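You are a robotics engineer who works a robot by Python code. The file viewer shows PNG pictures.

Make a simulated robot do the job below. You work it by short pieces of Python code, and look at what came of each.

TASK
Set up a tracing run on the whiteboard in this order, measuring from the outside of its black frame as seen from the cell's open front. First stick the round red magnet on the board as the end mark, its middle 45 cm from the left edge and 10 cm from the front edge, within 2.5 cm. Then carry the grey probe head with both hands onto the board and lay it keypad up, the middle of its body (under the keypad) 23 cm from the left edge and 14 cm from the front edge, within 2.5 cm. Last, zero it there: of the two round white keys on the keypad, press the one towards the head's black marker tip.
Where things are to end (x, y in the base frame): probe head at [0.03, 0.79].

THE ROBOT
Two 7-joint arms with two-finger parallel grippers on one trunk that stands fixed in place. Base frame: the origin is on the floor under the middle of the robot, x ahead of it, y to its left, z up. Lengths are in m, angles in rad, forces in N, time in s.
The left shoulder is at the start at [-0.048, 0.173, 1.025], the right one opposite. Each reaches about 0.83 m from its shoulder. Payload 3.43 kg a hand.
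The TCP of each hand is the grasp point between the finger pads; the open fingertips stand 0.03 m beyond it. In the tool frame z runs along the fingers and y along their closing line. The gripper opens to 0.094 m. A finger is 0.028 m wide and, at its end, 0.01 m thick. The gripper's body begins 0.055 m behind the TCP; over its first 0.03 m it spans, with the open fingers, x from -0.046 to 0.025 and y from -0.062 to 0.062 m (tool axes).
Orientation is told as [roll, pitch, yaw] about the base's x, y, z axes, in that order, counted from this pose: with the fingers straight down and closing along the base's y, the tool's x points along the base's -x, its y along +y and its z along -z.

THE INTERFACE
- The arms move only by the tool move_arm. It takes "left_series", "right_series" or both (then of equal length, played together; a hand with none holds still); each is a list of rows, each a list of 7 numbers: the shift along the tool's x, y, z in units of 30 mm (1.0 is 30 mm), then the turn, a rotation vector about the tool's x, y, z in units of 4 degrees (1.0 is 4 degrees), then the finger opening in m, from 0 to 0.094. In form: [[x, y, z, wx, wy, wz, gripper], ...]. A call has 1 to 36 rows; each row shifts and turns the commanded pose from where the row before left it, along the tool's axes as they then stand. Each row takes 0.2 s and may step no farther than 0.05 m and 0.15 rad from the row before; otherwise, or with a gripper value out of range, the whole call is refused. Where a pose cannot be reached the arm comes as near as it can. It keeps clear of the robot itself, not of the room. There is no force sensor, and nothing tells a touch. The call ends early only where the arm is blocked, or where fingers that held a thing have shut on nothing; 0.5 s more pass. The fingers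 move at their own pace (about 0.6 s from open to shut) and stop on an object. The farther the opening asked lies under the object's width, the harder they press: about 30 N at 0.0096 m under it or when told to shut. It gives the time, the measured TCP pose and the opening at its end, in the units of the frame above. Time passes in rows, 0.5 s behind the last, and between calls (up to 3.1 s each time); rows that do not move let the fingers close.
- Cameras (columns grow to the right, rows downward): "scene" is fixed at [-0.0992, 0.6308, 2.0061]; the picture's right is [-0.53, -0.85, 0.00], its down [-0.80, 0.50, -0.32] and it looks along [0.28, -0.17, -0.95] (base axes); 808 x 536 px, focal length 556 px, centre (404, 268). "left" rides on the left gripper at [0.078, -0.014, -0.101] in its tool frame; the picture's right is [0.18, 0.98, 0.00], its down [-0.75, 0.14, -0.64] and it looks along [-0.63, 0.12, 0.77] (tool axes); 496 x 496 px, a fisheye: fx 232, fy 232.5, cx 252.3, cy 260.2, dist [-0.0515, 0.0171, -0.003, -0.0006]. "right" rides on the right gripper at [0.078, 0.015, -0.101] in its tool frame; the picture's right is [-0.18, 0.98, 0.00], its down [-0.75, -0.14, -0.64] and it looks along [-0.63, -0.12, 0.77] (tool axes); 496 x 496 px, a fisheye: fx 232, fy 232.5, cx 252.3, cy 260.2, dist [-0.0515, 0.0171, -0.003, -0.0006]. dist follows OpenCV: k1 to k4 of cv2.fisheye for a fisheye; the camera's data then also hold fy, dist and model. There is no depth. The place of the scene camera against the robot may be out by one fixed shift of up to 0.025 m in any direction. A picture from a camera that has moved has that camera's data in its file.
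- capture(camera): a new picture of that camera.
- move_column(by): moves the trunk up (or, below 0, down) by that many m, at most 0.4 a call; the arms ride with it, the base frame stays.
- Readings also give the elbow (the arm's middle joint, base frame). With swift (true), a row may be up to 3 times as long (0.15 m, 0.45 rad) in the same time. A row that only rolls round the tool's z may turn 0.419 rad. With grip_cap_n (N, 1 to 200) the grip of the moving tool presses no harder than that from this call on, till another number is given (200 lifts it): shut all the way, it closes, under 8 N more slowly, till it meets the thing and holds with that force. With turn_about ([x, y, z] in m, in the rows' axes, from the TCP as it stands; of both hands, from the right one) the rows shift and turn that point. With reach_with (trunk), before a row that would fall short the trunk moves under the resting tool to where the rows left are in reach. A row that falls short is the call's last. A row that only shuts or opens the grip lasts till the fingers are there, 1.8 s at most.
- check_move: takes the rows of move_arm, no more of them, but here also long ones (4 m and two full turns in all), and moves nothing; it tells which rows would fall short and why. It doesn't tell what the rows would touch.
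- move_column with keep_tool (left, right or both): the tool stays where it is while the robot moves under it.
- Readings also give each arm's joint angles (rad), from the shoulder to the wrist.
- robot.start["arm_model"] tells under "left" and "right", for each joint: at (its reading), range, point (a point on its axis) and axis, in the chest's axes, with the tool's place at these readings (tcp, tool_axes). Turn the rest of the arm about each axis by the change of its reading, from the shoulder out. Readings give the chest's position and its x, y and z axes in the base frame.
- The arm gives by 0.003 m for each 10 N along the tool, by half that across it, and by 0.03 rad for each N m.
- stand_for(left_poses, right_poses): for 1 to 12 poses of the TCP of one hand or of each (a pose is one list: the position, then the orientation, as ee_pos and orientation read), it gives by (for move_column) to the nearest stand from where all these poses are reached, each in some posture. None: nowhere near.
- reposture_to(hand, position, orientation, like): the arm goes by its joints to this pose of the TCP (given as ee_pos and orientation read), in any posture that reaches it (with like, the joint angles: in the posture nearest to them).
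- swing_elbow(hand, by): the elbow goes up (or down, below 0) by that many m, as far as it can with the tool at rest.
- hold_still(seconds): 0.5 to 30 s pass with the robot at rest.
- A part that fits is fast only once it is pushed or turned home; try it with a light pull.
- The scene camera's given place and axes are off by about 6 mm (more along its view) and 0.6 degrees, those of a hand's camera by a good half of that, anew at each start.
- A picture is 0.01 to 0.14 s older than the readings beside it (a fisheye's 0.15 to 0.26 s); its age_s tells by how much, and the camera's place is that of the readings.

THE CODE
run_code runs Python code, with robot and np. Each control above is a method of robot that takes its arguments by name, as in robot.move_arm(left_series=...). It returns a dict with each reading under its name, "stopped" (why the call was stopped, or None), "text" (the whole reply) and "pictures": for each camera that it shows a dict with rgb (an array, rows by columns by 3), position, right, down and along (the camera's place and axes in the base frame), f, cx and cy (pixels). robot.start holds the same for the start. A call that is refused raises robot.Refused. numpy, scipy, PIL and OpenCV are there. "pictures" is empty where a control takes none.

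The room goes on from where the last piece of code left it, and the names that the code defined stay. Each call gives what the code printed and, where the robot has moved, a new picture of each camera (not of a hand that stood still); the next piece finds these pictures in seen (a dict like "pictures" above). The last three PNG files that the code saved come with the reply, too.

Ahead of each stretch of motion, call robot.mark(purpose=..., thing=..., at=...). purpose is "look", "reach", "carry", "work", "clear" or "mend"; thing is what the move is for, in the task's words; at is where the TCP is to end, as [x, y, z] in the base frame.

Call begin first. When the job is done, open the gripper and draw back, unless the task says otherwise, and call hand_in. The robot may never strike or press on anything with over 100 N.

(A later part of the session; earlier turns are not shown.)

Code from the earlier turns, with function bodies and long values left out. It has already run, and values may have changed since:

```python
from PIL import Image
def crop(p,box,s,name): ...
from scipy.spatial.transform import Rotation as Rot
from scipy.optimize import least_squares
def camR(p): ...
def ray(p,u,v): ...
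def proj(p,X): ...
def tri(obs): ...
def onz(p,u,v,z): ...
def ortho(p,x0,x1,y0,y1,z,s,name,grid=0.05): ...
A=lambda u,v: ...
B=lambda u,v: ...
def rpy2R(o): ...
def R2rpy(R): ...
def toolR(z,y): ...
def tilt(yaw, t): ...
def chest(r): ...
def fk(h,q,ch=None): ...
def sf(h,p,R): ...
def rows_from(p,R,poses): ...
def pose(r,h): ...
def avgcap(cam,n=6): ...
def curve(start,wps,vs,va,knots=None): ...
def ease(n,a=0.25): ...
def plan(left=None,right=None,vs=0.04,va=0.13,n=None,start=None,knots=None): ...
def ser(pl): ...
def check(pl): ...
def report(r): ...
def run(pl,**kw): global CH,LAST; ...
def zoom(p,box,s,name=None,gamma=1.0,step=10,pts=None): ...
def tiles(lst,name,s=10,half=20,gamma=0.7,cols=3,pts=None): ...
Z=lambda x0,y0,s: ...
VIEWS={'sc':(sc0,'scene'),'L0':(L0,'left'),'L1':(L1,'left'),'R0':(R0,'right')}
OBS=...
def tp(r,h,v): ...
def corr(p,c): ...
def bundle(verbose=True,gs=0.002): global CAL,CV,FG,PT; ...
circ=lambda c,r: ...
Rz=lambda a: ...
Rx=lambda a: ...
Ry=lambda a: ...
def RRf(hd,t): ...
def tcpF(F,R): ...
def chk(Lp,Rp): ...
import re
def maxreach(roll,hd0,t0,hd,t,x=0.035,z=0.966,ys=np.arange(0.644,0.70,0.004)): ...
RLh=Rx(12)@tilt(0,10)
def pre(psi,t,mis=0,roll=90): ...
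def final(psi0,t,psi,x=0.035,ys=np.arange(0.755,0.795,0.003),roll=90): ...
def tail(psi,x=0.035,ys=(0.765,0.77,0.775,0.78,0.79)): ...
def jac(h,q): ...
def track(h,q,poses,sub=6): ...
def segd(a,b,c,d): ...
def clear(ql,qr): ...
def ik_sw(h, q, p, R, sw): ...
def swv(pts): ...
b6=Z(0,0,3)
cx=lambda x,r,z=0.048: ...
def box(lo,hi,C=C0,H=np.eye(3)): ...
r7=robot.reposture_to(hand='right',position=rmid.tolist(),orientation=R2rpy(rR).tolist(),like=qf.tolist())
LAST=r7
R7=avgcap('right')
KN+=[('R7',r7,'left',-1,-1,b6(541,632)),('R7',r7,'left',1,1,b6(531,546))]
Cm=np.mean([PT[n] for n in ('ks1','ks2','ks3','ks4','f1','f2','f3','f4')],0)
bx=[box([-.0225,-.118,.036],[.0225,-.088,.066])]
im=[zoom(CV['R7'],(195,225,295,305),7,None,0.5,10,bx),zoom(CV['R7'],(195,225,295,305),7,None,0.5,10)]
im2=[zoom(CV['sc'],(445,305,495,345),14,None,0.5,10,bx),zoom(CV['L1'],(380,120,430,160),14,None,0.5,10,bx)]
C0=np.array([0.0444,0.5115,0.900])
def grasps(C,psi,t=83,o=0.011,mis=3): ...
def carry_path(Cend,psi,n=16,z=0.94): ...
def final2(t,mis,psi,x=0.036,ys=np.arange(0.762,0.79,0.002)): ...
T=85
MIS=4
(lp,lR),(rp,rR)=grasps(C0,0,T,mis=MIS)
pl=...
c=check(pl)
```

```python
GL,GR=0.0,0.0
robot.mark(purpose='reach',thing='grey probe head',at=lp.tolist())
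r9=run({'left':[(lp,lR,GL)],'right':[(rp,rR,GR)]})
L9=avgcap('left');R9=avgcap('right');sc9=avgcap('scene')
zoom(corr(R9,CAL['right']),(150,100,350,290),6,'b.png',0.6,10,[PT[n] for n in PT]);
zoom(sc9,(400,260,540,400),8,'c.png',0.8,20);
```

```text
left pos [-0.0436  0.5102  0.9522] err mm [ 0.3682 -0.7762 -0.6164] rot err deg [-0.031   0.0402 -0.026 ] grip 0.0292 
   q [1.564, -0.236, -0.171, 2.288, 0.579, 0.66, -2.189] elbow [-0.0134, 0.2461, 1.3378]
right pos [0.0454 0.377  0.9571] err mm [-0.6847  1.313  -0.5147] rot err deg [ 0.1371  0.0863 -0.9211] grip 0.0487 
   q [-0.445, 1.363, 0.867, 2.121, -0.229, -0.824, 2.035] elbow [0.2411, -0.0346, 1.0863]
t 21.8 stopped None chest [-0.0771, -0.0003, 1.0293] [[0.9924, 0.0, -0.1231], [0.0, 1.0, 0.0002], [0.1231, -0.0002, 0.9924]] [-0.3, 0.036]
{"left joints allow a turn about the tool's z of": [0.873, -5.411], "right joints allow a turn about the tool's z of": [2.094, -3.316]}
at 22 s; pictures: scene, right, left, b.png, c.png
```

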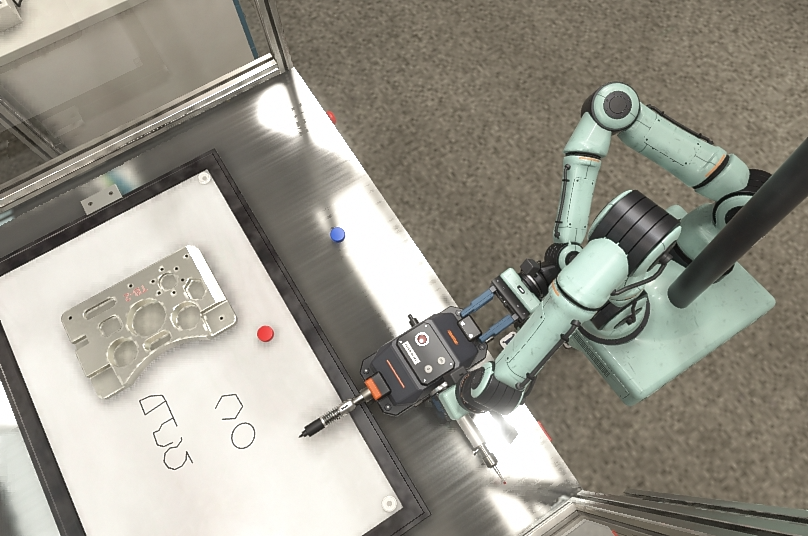

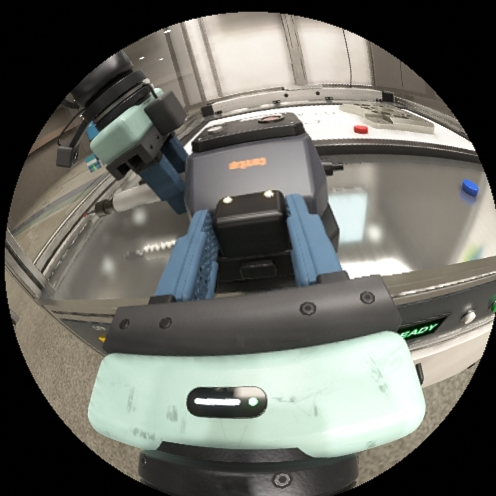

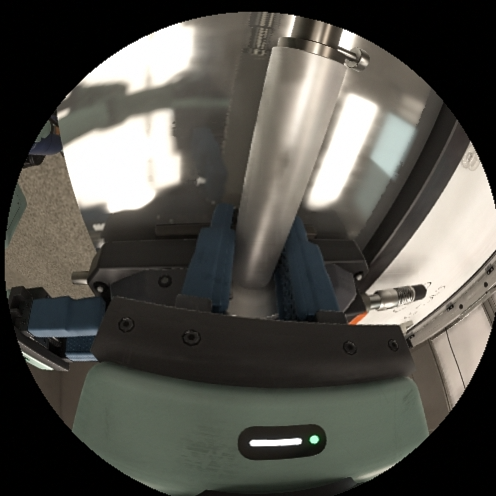

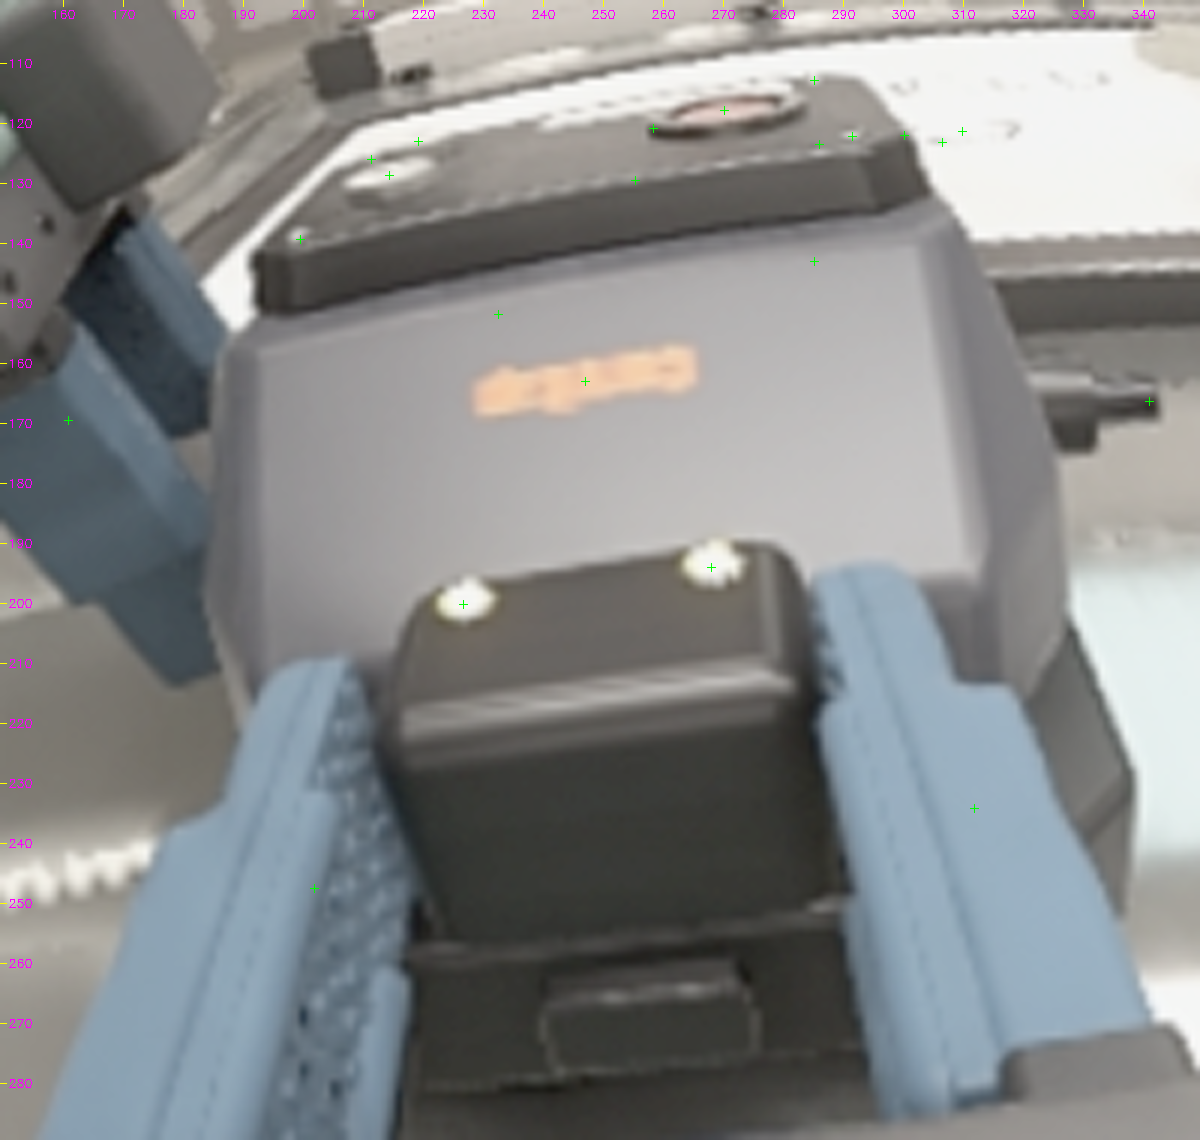

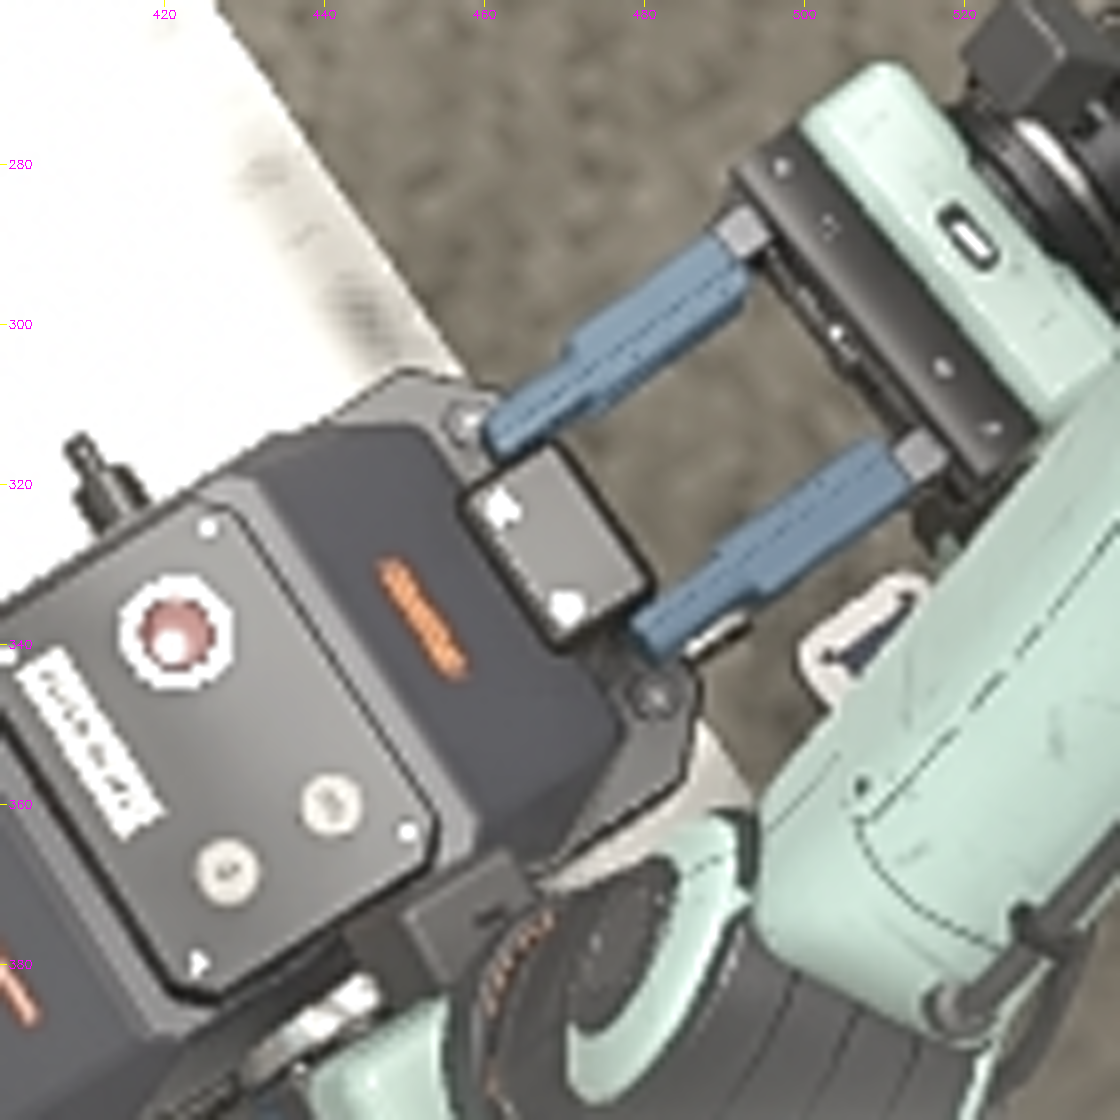

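```python
def both(path,gl=None,gr=None):
    o={'left':[],'right':[]}
    for C,ps in path:
        l,r_=grasps(np.array(C),ps,T,mis=MIS);o['left'].append((*l,GL if gl is None else gl));o['right'].append((*r_,GR if gr is None else gr))
    return o
C1=C0+[0.002,0.008,0.035]
pl=both([(C0+(C1-C0)*np.array([u,u*u,u]),0) for u in ease(6,0.4)])
c=check(pl);print(c)
if 'every row' in c:
    robot.mark(purpose='carry',thing='grey probe head',at=grasps(np.array([0.036,0.771,0.914]),0,T,mis=MIS)[0][0].tolist())
    r10=run(pl)
    L10=avgcap('left');R10=avgcap('right');sc10=avgcap('scene')
    HP={n:PT[n]-C0 for n in ['k1','k2','redbtn','ks1','ks2','ks3','ks4','s1','s2','f1','f2','f3','f4','logo','gland','ball','orange','pin','mtip']}
    pp=[C1+v for v in HP.values()]
    zoom(corr(R10,CAL['right']),(150,100,350,290),6,'b.png',0.6,10,pp);
    zoom(corr(sc10,CAL['scene']),(280,260,540,500),5,'c.png',0.8,20,pp);
    zoom(corr(L10,CAL['left']),(60,100,460,400),3.5,'a.png',0.7,20,pp);
```

```text
every row is in reach
left pos [-0.0429  0.5175  0.9856] err mm [-0.9318 -1.4762 -2.2164] rot err deg [-0.1871  0.3903 -0.2264] grip 0.0285 
   q [1.604, -0.283, -0.14, 2.213, 0.503, 0.77, -2.098] elbow [-0.0104, 0.2283, 1.3444]
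right pos [0.0489 0.3843 0.9922] err mm [ 0.8153  0.613  -0.4147] rot err deg [-0.2092  2.4156 -0.6224] grip 0.0486 
   q [-0.463, 1.29, 0.929, 2.101, -0.124, -0.763, 2.058] elbow [0.234, -0.0396, 1.1118]
t 23.5 stopped None chest [-0.0767, 0.001, 1.0281] [[0.9924, -0.0001, -0.1232], [0.0, 1.0, -0.0007], [0.1232, 0.0007, 0.9924]] [-0.3, 0.036]
{"left joints allow a turn about the tool's z of": [1.047, -2.967], "right joints allow a turn about the tool's z of": [2.269, -3.491]}
at 23 s; pictures: scene, right, left, b.png, c.png, a.png
```

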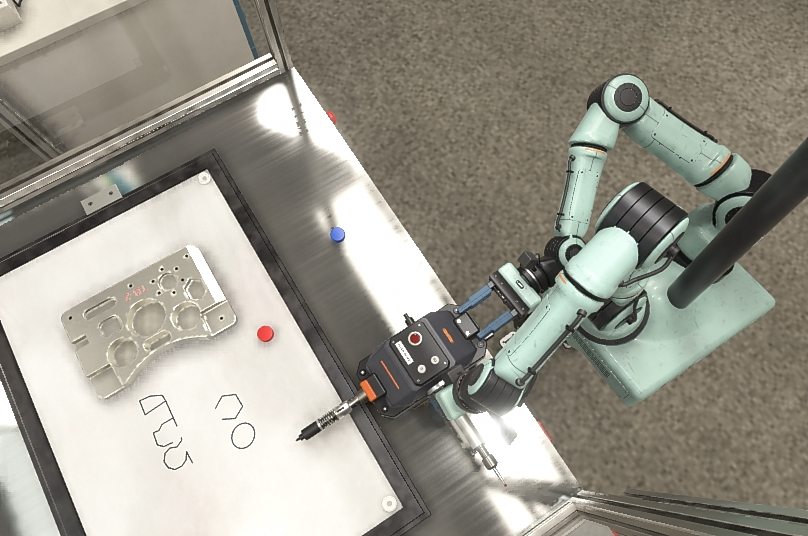

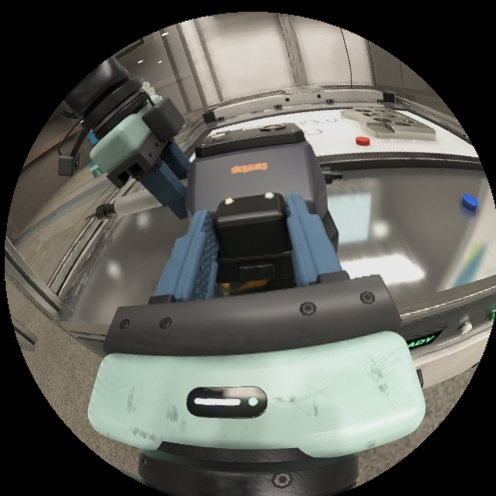

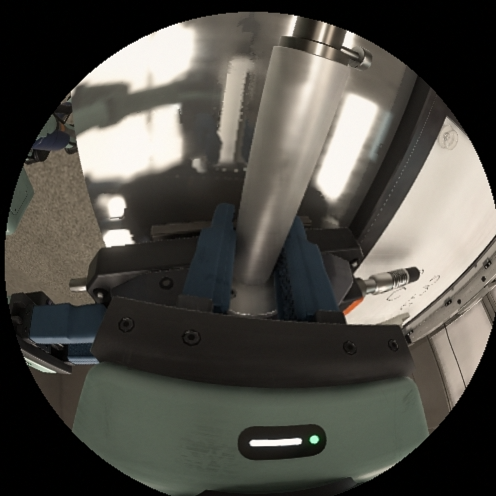

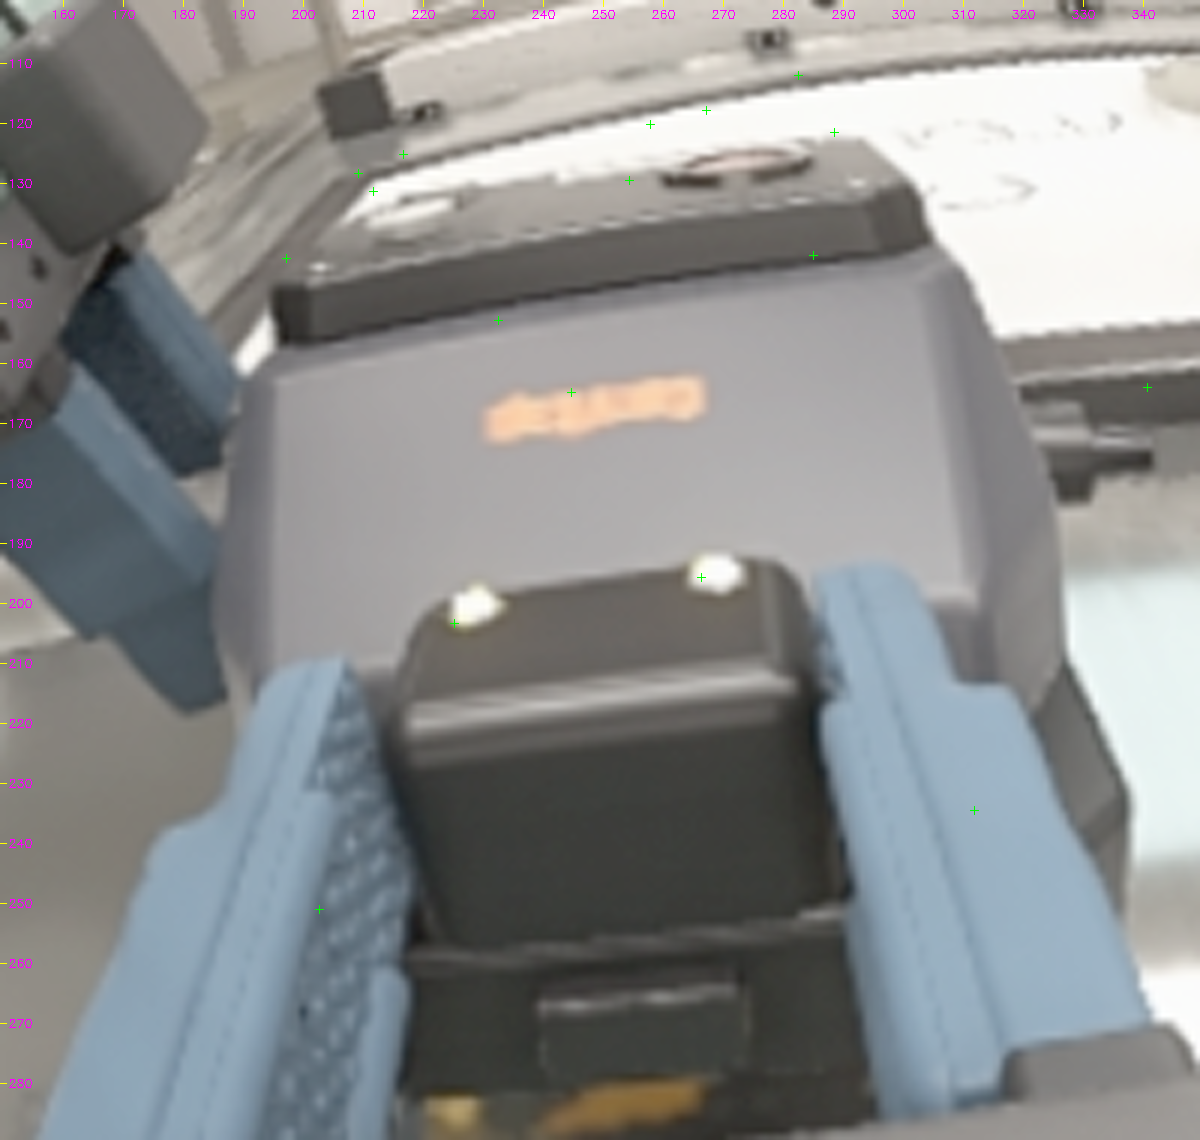

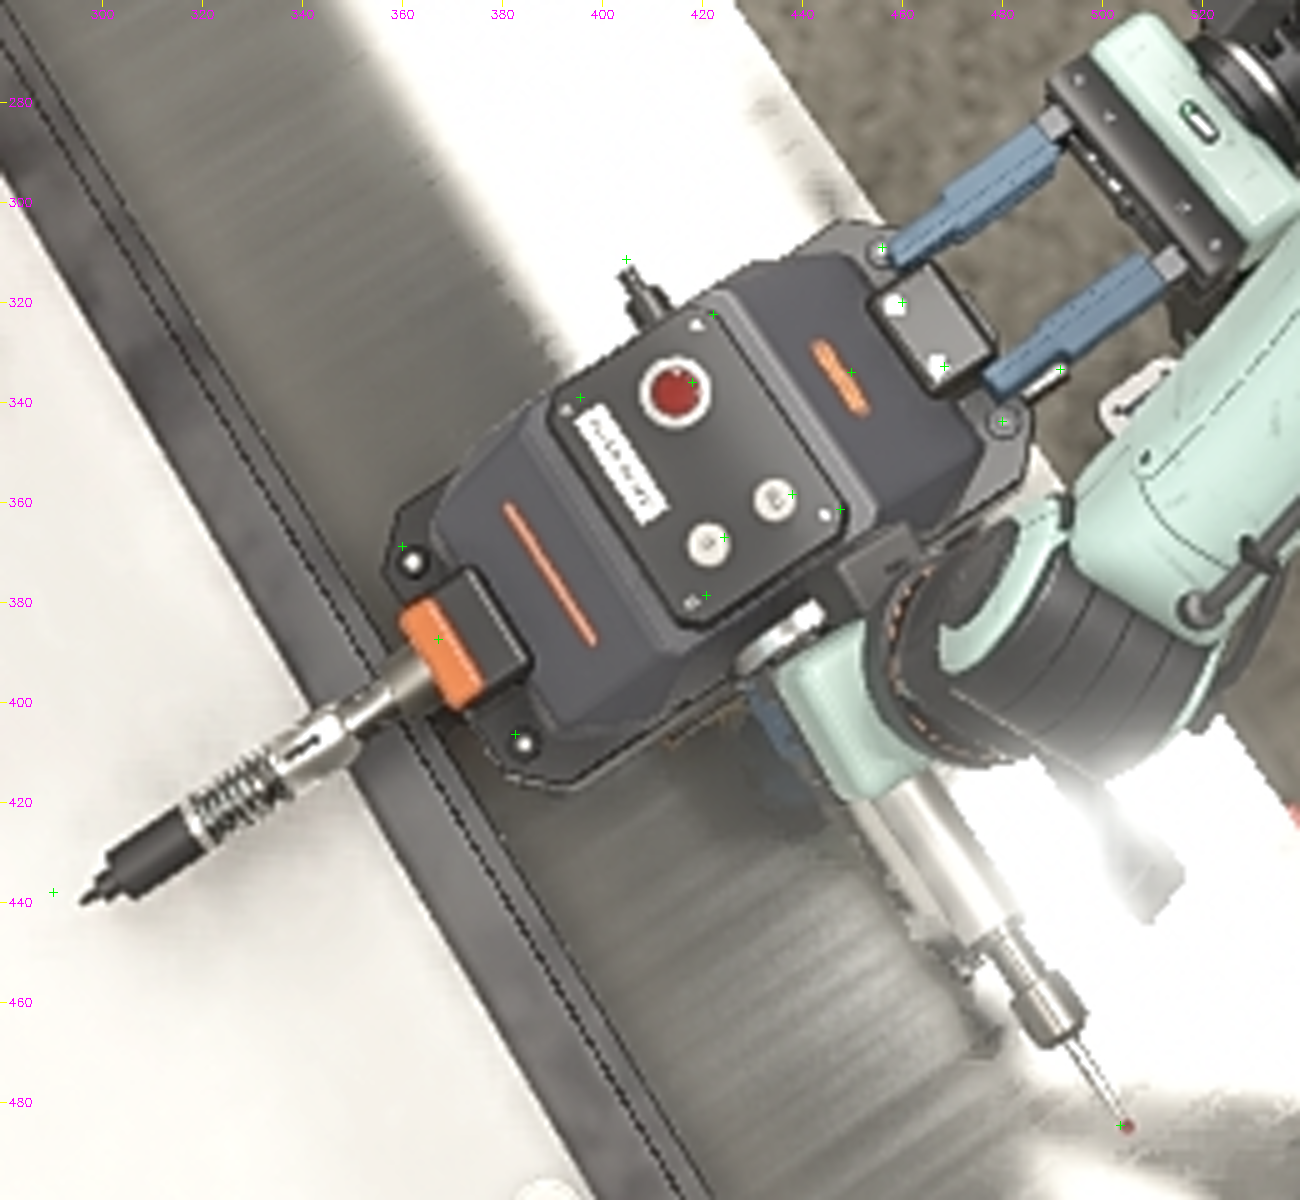

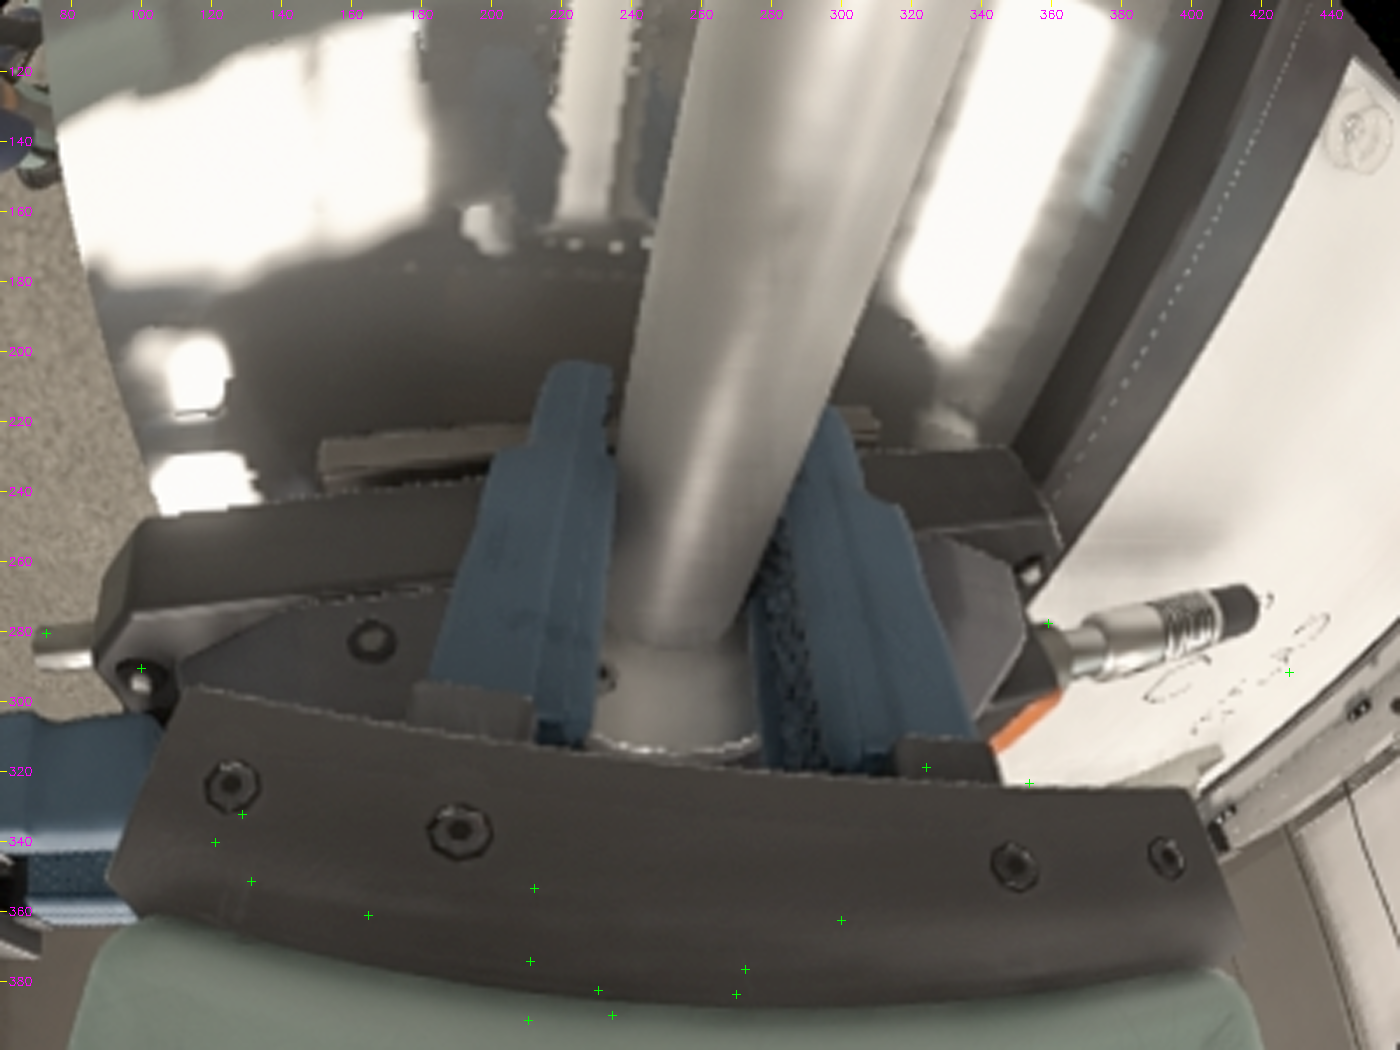

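```python
def fitpose(obs,Ci):
    def res(x):
        H=Rot.from_rotvec(x[3:]).as_matrix()
        return np.concatenate([(proj(c,x[:3]+H@HP[n])-uv) for c,n,uv in obs])
    s=least_squares(res,np.r_[Ci,0,0,0],loss='soft_l1',x_scale=0.01)
    C,H=s.x[:3],Rot.from_rotvec(s.x[3:]).as_matrix()
    print('C',C,'rot deg',np.degrees(s.x[3:]),'rms',np.sqrt(np.mean(s.fun**2)),'\n mid',C+H@[0,0,.048],'tip',C+H@HP['mtip'],'base corners z',[round((C+H@[a,b,0])[2],4) for a in (-.062,.062) for b in (-.062,.062)])
    return C,H
zs=Z(280,260,5);zr=Z(150,100,6);zl=Z(60,100,3.5)
cs,cr,cl=corr(sc10,CAL['scene']),corr(R10,CAL['right']),corr(L10,CAL['left'])
obs=[(cs,n,zs(*uv)) for n,uv in dict(k1=(708,544),k2=(774,499),redbtn=(675,392),ks1=(696,324),ks2=(824,514),ks3=(566,410),ks4=(692,603),s1=(894,304),s2=(936,366),f2=(1003,422),f3=(412,562),f4=(524,744),mtip=(79,904),ball=(1128,1126)).items()]
obs+=[(cr,n,zr(*uv)) for n,uv in dict(s1=(717,572),s2=(476,606),logo=(595,410),ks2=(319,268),ks1=(856,182),redbtn=(738,163),gland=(1148,457)).items()]
obs+=[(cl,n,zl(*uv)) for n,uv in dict(f2=(141,683),f4=(1030,570),pin=(38,646)).items()]
Ch,Hh=fitpose(obs,C1)
Lx=avgcap('left',3)
print(np.abs(Lx['rgb'].astype(float)-L10['rgb'])[250:300,350:430].mean(), robot.capture(camera='left')['text'][:200])
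d=[zoom(p,(330,240,440,320),6,None,0.7) for p in (L9,r10['pictures'].get('left',L10),L10,Lx)]
Image.fromarray(np.vstack([np.hstack(d[:2]),np.hstack(d[2:])])).save('a.png')
```

```text
C [0.0421 0.5163 0.9261] rot deg [-4.9024  3.8519  0.6341] rms 0.4659405614491312 
 mid [0.0453 0.5204 0.9738] tip [0.0413 0.7928 0.9525] base corners z [np.float64(0.9355), np.float64(0.925), np.float64(0.9272), np.float64(0.9166)]
1.5053333333333334 taken
at 23 s; pictures: a.png
```

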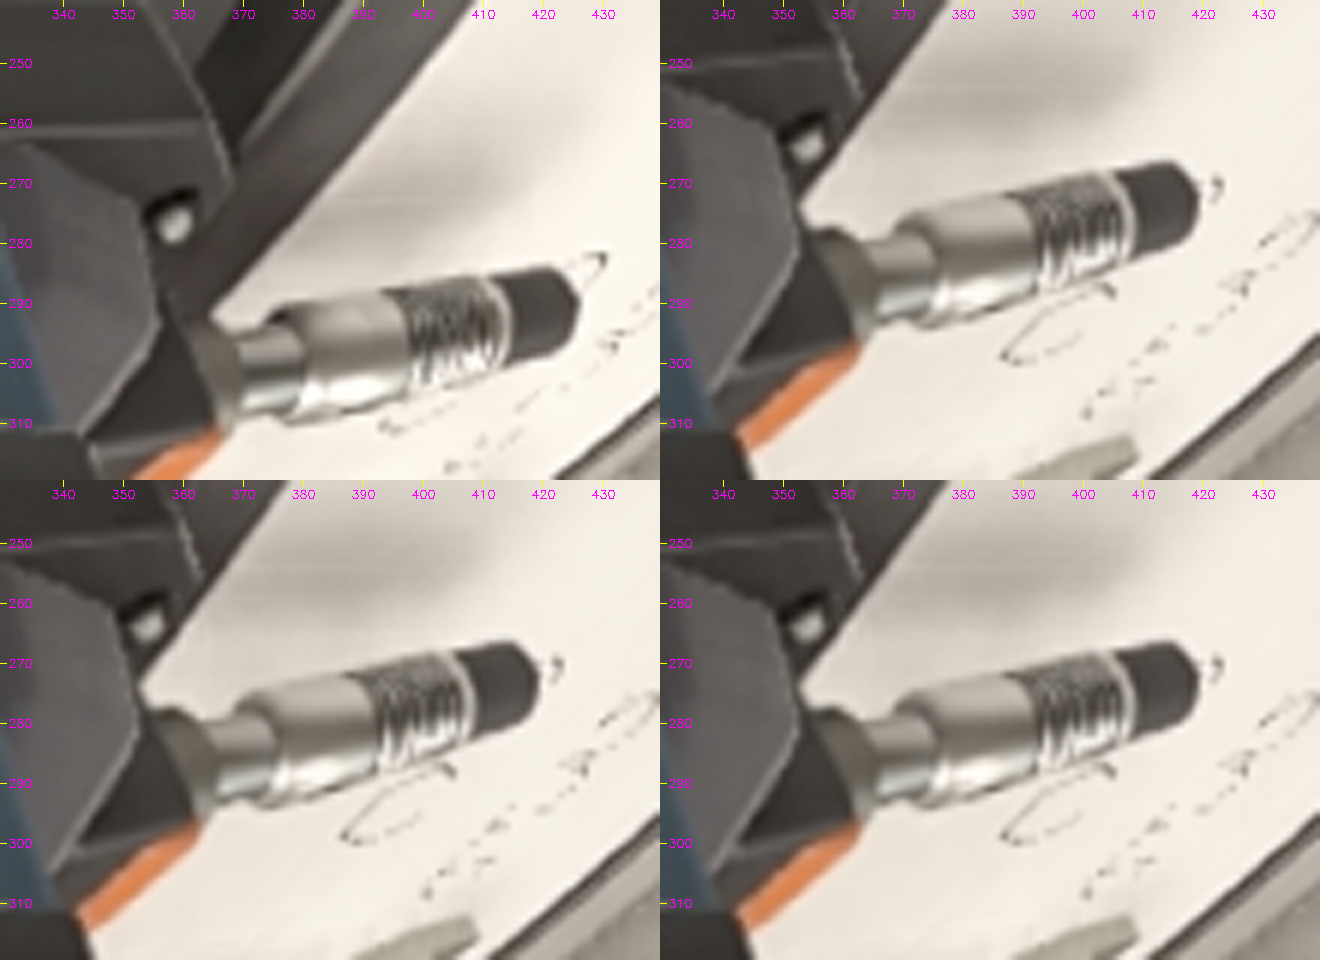

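```python
def cpath(start,W,n,a=0.3):
    c=curve((np.array(start[0]),Rz(start[1]),0),[(np.array(p),Rz(ps),0) for p,ps in W],0.04,0.13)
    return [(c(u)[0],np.degrees(Rot.from_matrix(c(u)[1]).as_rotvec()[2])) for u in ease(n,a)]
for psi in (-2,0,2,4):
  for x in (0.036,0.042):
    path=cpath((C1,0),[([0.05,0.56,0.957],max(psi,0)*0.5),([0.046,0.70,0.958],psi*0.9),([x+0.001,0.763,0.946],psi)],16)
    tl=[(np.array([x,0.766,0.935]),psi),(np.array([x,0.768,0.925]),psi)]+[(np.array([x,y,0.915]),psi) for y in np.arange(0.770,0.785,0.002)]
    pl=both(path+tl)
    print(psi,x,check(pl).replace('\n',' | ')[:200])
pl=both(cpath((C1,0),[([0.05,0.56,0.957],0),([0.046,0.70,0.958],0),([0.038,0.763,0.946],0)],16)+[([0.037,0.771,0.915],0)])
QL=track('left',LAST['left_joint angles'],pl['left'],3);QR=track('right',LAST['right_joint angles'],pl['right'],3)
for a,b in list(zip(QL,QR))[::2]: print(np.round(b,2),fk('right',b)[2][3],clear(a,b))
```

```text
-2 0.036 right hand would fall short: row 19 (row 19: the arm would meet the other arm; short by 0.01 m and 0.0 rad; no clear posture reaches the last pose from here; with reach_with the robot looks for a plac
-2 0.042 right hand would fall short: row 19 (row 19: the arm would meet the other arm; short by 0.01 m and 0.0 rad; no clear posture reaches the last pose from here; with reach_with the robot looks for a plac
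0 0.036 right hand would fall short: row 19 (row 19: the arm would meet the other arm; short by 0.01 m and 0.0 rad; no clear posture reaches the last pose from here; with reach_with the robot looks for a plac
0 0.042 right hand would fall short: row 19 (row 19: the arm would meet the other arm; short by 0.009 m and 0.0 rad; no clear posture reaches the last pose from here; with reach_with the robot looks for a pla
2 0.036 right hand would fall short: row 19 (row 19: the arm would meet the other arm; short by 0.01 m and 0.0 rad; no clear posture reaches the last pose from here; with reach_with the robot looks for a plac
2 0.042 right hand would fall short: row 19 (row 19: the arm would meet the other arm; short by 0.009 m and 0.0 rad; no clear posture reaches the last pose from here; with reach_with the robot looks for a pla
4 0.036 right hand would fall short: row 19, 26 (row 19: the arm would meet the other arm; short by 0.009 m and 0.0 rad; no clear posture reaches the last pose from here; with reach_with the robot looks for a
4 0.042 right hand would fall short: row 19, 25 (row 19: the arm would meet the other arm; short by 0.01 m and 0.0 rad; no clear posture reaches the last pose from here; with reach_with the robot looks for a 
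[-0.48  1.27  0.92  2.09 -0.13 -0.74  2.04] [ 0.2335 -0.0388  1.118 ] [0.1107 0.1107 0.2482 0.1617]
[-0.52  1.26  0.93  2.01 -0.09 -0.69  2.04] [ 0.2258 -0.0291  1.1259] [0.1159 0.1139 0.2476 0.1617]
[-0.6   1.3   0.92  1.87 -0.07 -0.63  2.04] [ 0.2132 -0.006   1.1237] [0.13   0.124  0.2467 0.1617]
[-0.68  1.36  0.91  1.69 -0.06 -0.56  2.03] [0.1964 0.0219 1.1155] [0.1484 0.1363 0.2454 0.1617]
[-0.78  1.43  0.9   1.49 -0.05 -0.47  2.03] [0.1745 0.0503 1.1054] [0.1605 0.1426 0.2432 0.1617]
[-0.88  1.5   0.89  1.26 -0.05 -0.37  2.03] [0.1469 0.0785 1.0928] [0.1623 0.142  0.2396 0.1617]
[-0.99  1.6   0.9   1.   -0.06 -0.25  2.03] [0.113  0.1054 1.0737] [0.1484 0.1331 0.235  0.1617]
[-1.07  1.68  0.93  0.79 -0.08 -0.16  2.03] [0.0847 0.1223 1.0567] [0.1281 0.1202 0.2281 0.1617]
[-1.11  1.82  1.08  0.6  -0.22 -0.08  1.99] [0.0613 0.1333 1.0195] [0.1074 0.1074 0.235  0.1617]
at 23 s; pictures: scene
```

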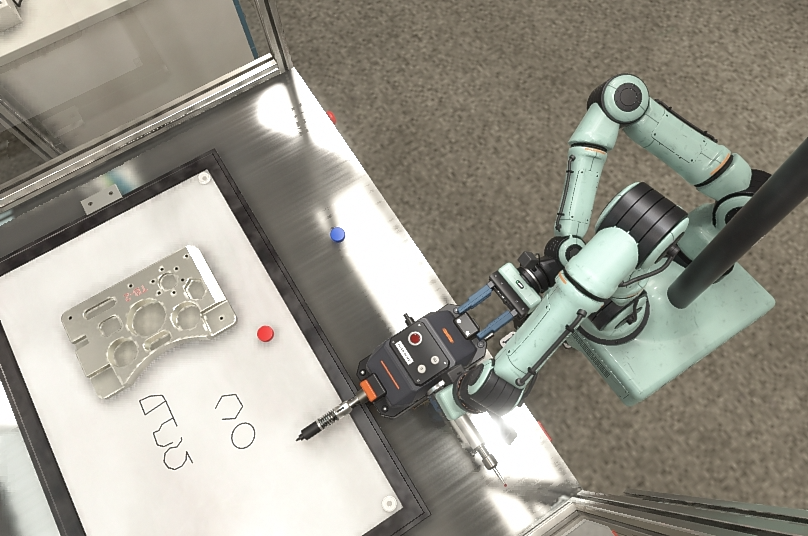

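```python
for psi in (0,3,6):
  for x in (0.036,0.044):
    out=[]
    for y in (0.764,0.766,0.768,0.770,0.772,0.774,0.778):
        path=cpath((C1,0),[([0.05,0.56,0.957],max(psi,0)*0.5),([0.047,0.70,0.958],psi*0.9),([x+0.001,y-0.004,0.946],psi)],16)
        tl=cpath(path[-1],[([x,y,0.9135],psi)],7)
        t=check(both(path+tl))
        out.append((y,'ok' if 'every' in t else t[29:45]+re.search(r'short by [\d.]+',t).group(0)))
    print(psi,x,out)
```

```text
0 0.036 [(0.764, 'ok'), (0.766, 'ok'), (0.768, 'ok'), (0.77, 'ok'), (0.772, 'row 19, 22 (row short by 0.005'), (0.774, 'row 16 (row 16: short by 0.006'), (0.778, 'row 15, 16 (row short by 0.004')]
0 0.044 [(0.764, 'ok'), (0.766, 'ok'), (0.768, 'ok'), (0.77, 'ok'), (0.772, 'row 19, 22 (row short by 0.006'), (0.774, 'row 16 (row 16: short by 0.006'), (0.778, 'row 15, 16 (row short by 0.004')]
3 0.036 [(0.764, 'ok'), (0.766, 'ok'), (0.768, 'ok'), (0.77, 'ok'), (0.772, 'row 16 (row 16: short by 0.003'), (0.774, 'row 16 (row 16: short by 0.005'), (0.778, 'row 15, 16 (row short by 0.004')]
3 0.044 [(0.764, 'ok'), (0.766, 'ok'), (0.768, 'ok'), (0.77, 'row 22 (row 22: short by 0.004'), (0.772, 'row 16 (row 16: short by 0.003'), (0.774, 'row 16, 22 (row short by 0.005'), (0.778, 'row 16 (row 16: short by 0.006')]
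6 0.036 [(0.764, 'ok'), (0.766, 'row 22 (row 22: short by 0.004'), (0.768, 'ok'), (0.77, 'row 19, 20, 21, short by 0.003'), (0.772, 'row 16, 20, 21, short by 0.004'), (0.774, 'row 16, 19, 22 (short by 0.006'), (0.778, 'row 15, 16, 19, short by 0.005')]
6 0.044 [(0.764, 'ok'), (0.766, 'row 22 (row 22: short by 0.004'), (0.768, 'row 22 (row 22: short by 0.005'), (0.77, 'row 19, 22 (row short by 0.006'), (0.772, 'row 16, 19, 21, short by 0.004'), (0.774, 'row 16, 19, 20, short by 0.005'), (0.778, 'row 15, 16, 19, short by 0.005')]
at 23 s; pictures: scene
```

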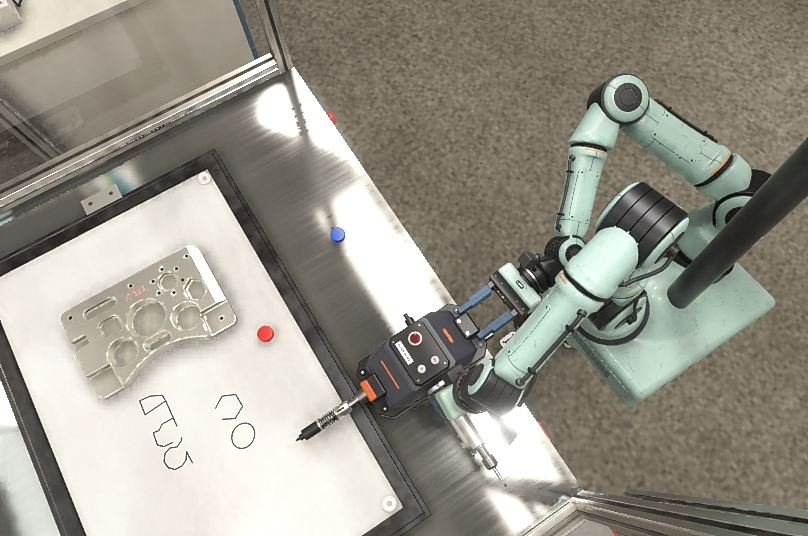

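```python
C2=np.array([0.037,0.760,0.948])
path=cpath((C1,0),[([0.05,0.56,0.957],0),([0.047,0.70,0.958],0),(C2,0)],15)
pl=both(path)
c=check(both(path+cpath(path[-1],[([0.036,0.769,0.9135],0)],7)));print(c)
if 'every row' in c:
    robot.mark(purpose='carry',thing='grey probe head',at=grasps(np.array([0.036,0.770,0.9135]),0,T,mis=MIS)[0][0].tolist())
    r11=run(pl)
    L11=avgcap('left');R11=avgcap('right');sc11=avgcap('scene')
    pp=[Ch+(C2-C1)+Hh@v for v in HP.values()]
    zoom(corr(R11,CAL['right']),(150,100,350,290),6,'b.png',0.6,10,pp);
    zoom(corr(sc11,CAL['scene']),(160,170,720,536),2.5,'c.png',0.8,20,pp);
    zoom(corr(L11,CAL['left']),(60,100,460,400),3.5,'a.png',0.7,20,pp);
```

```text
every row is in reach
left pos [-0.0517  0.7579  0.9982] err mm [-0.3318 -1.5762 -2.6164] rot err deg [-0.3031  0.3366  0.0408] grip 0.0285 
   q [1.618, 0.422, -0.138, 1.063, 0.464, 1.182, -1.864] elbow [-0.0341, 0.4219, 1.2322]
right pos [0.0393 0.6251 1.0047] err mm [ 0.6153  0.913  -0.9147] rot err deg [-0.2804  2.2174 -0.8431] grip 0.0486 
   q [-1.096, 1.686, 0.918, 0.754, -0.047, -0.152, 2.051] elbow [0.0794, 0.1231, 1.0552]
t 26.9 stopped None chest [-0.0765, 0.0014, 1.029] [[0.9924, -0.0002, -0.1231], [0.0, 1.0, -0.0014], [0.1231, 0.0014, 0.9924]] [-0.3, 0.036]
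{"left joints allow a turn about the tool's z of": [1.222, -5.061], "right joints allow a turn about the tool's z of": [2.618, -1.047]}
at 27 s; pictures: scene, right, left, b.png, c.png, a.png
```

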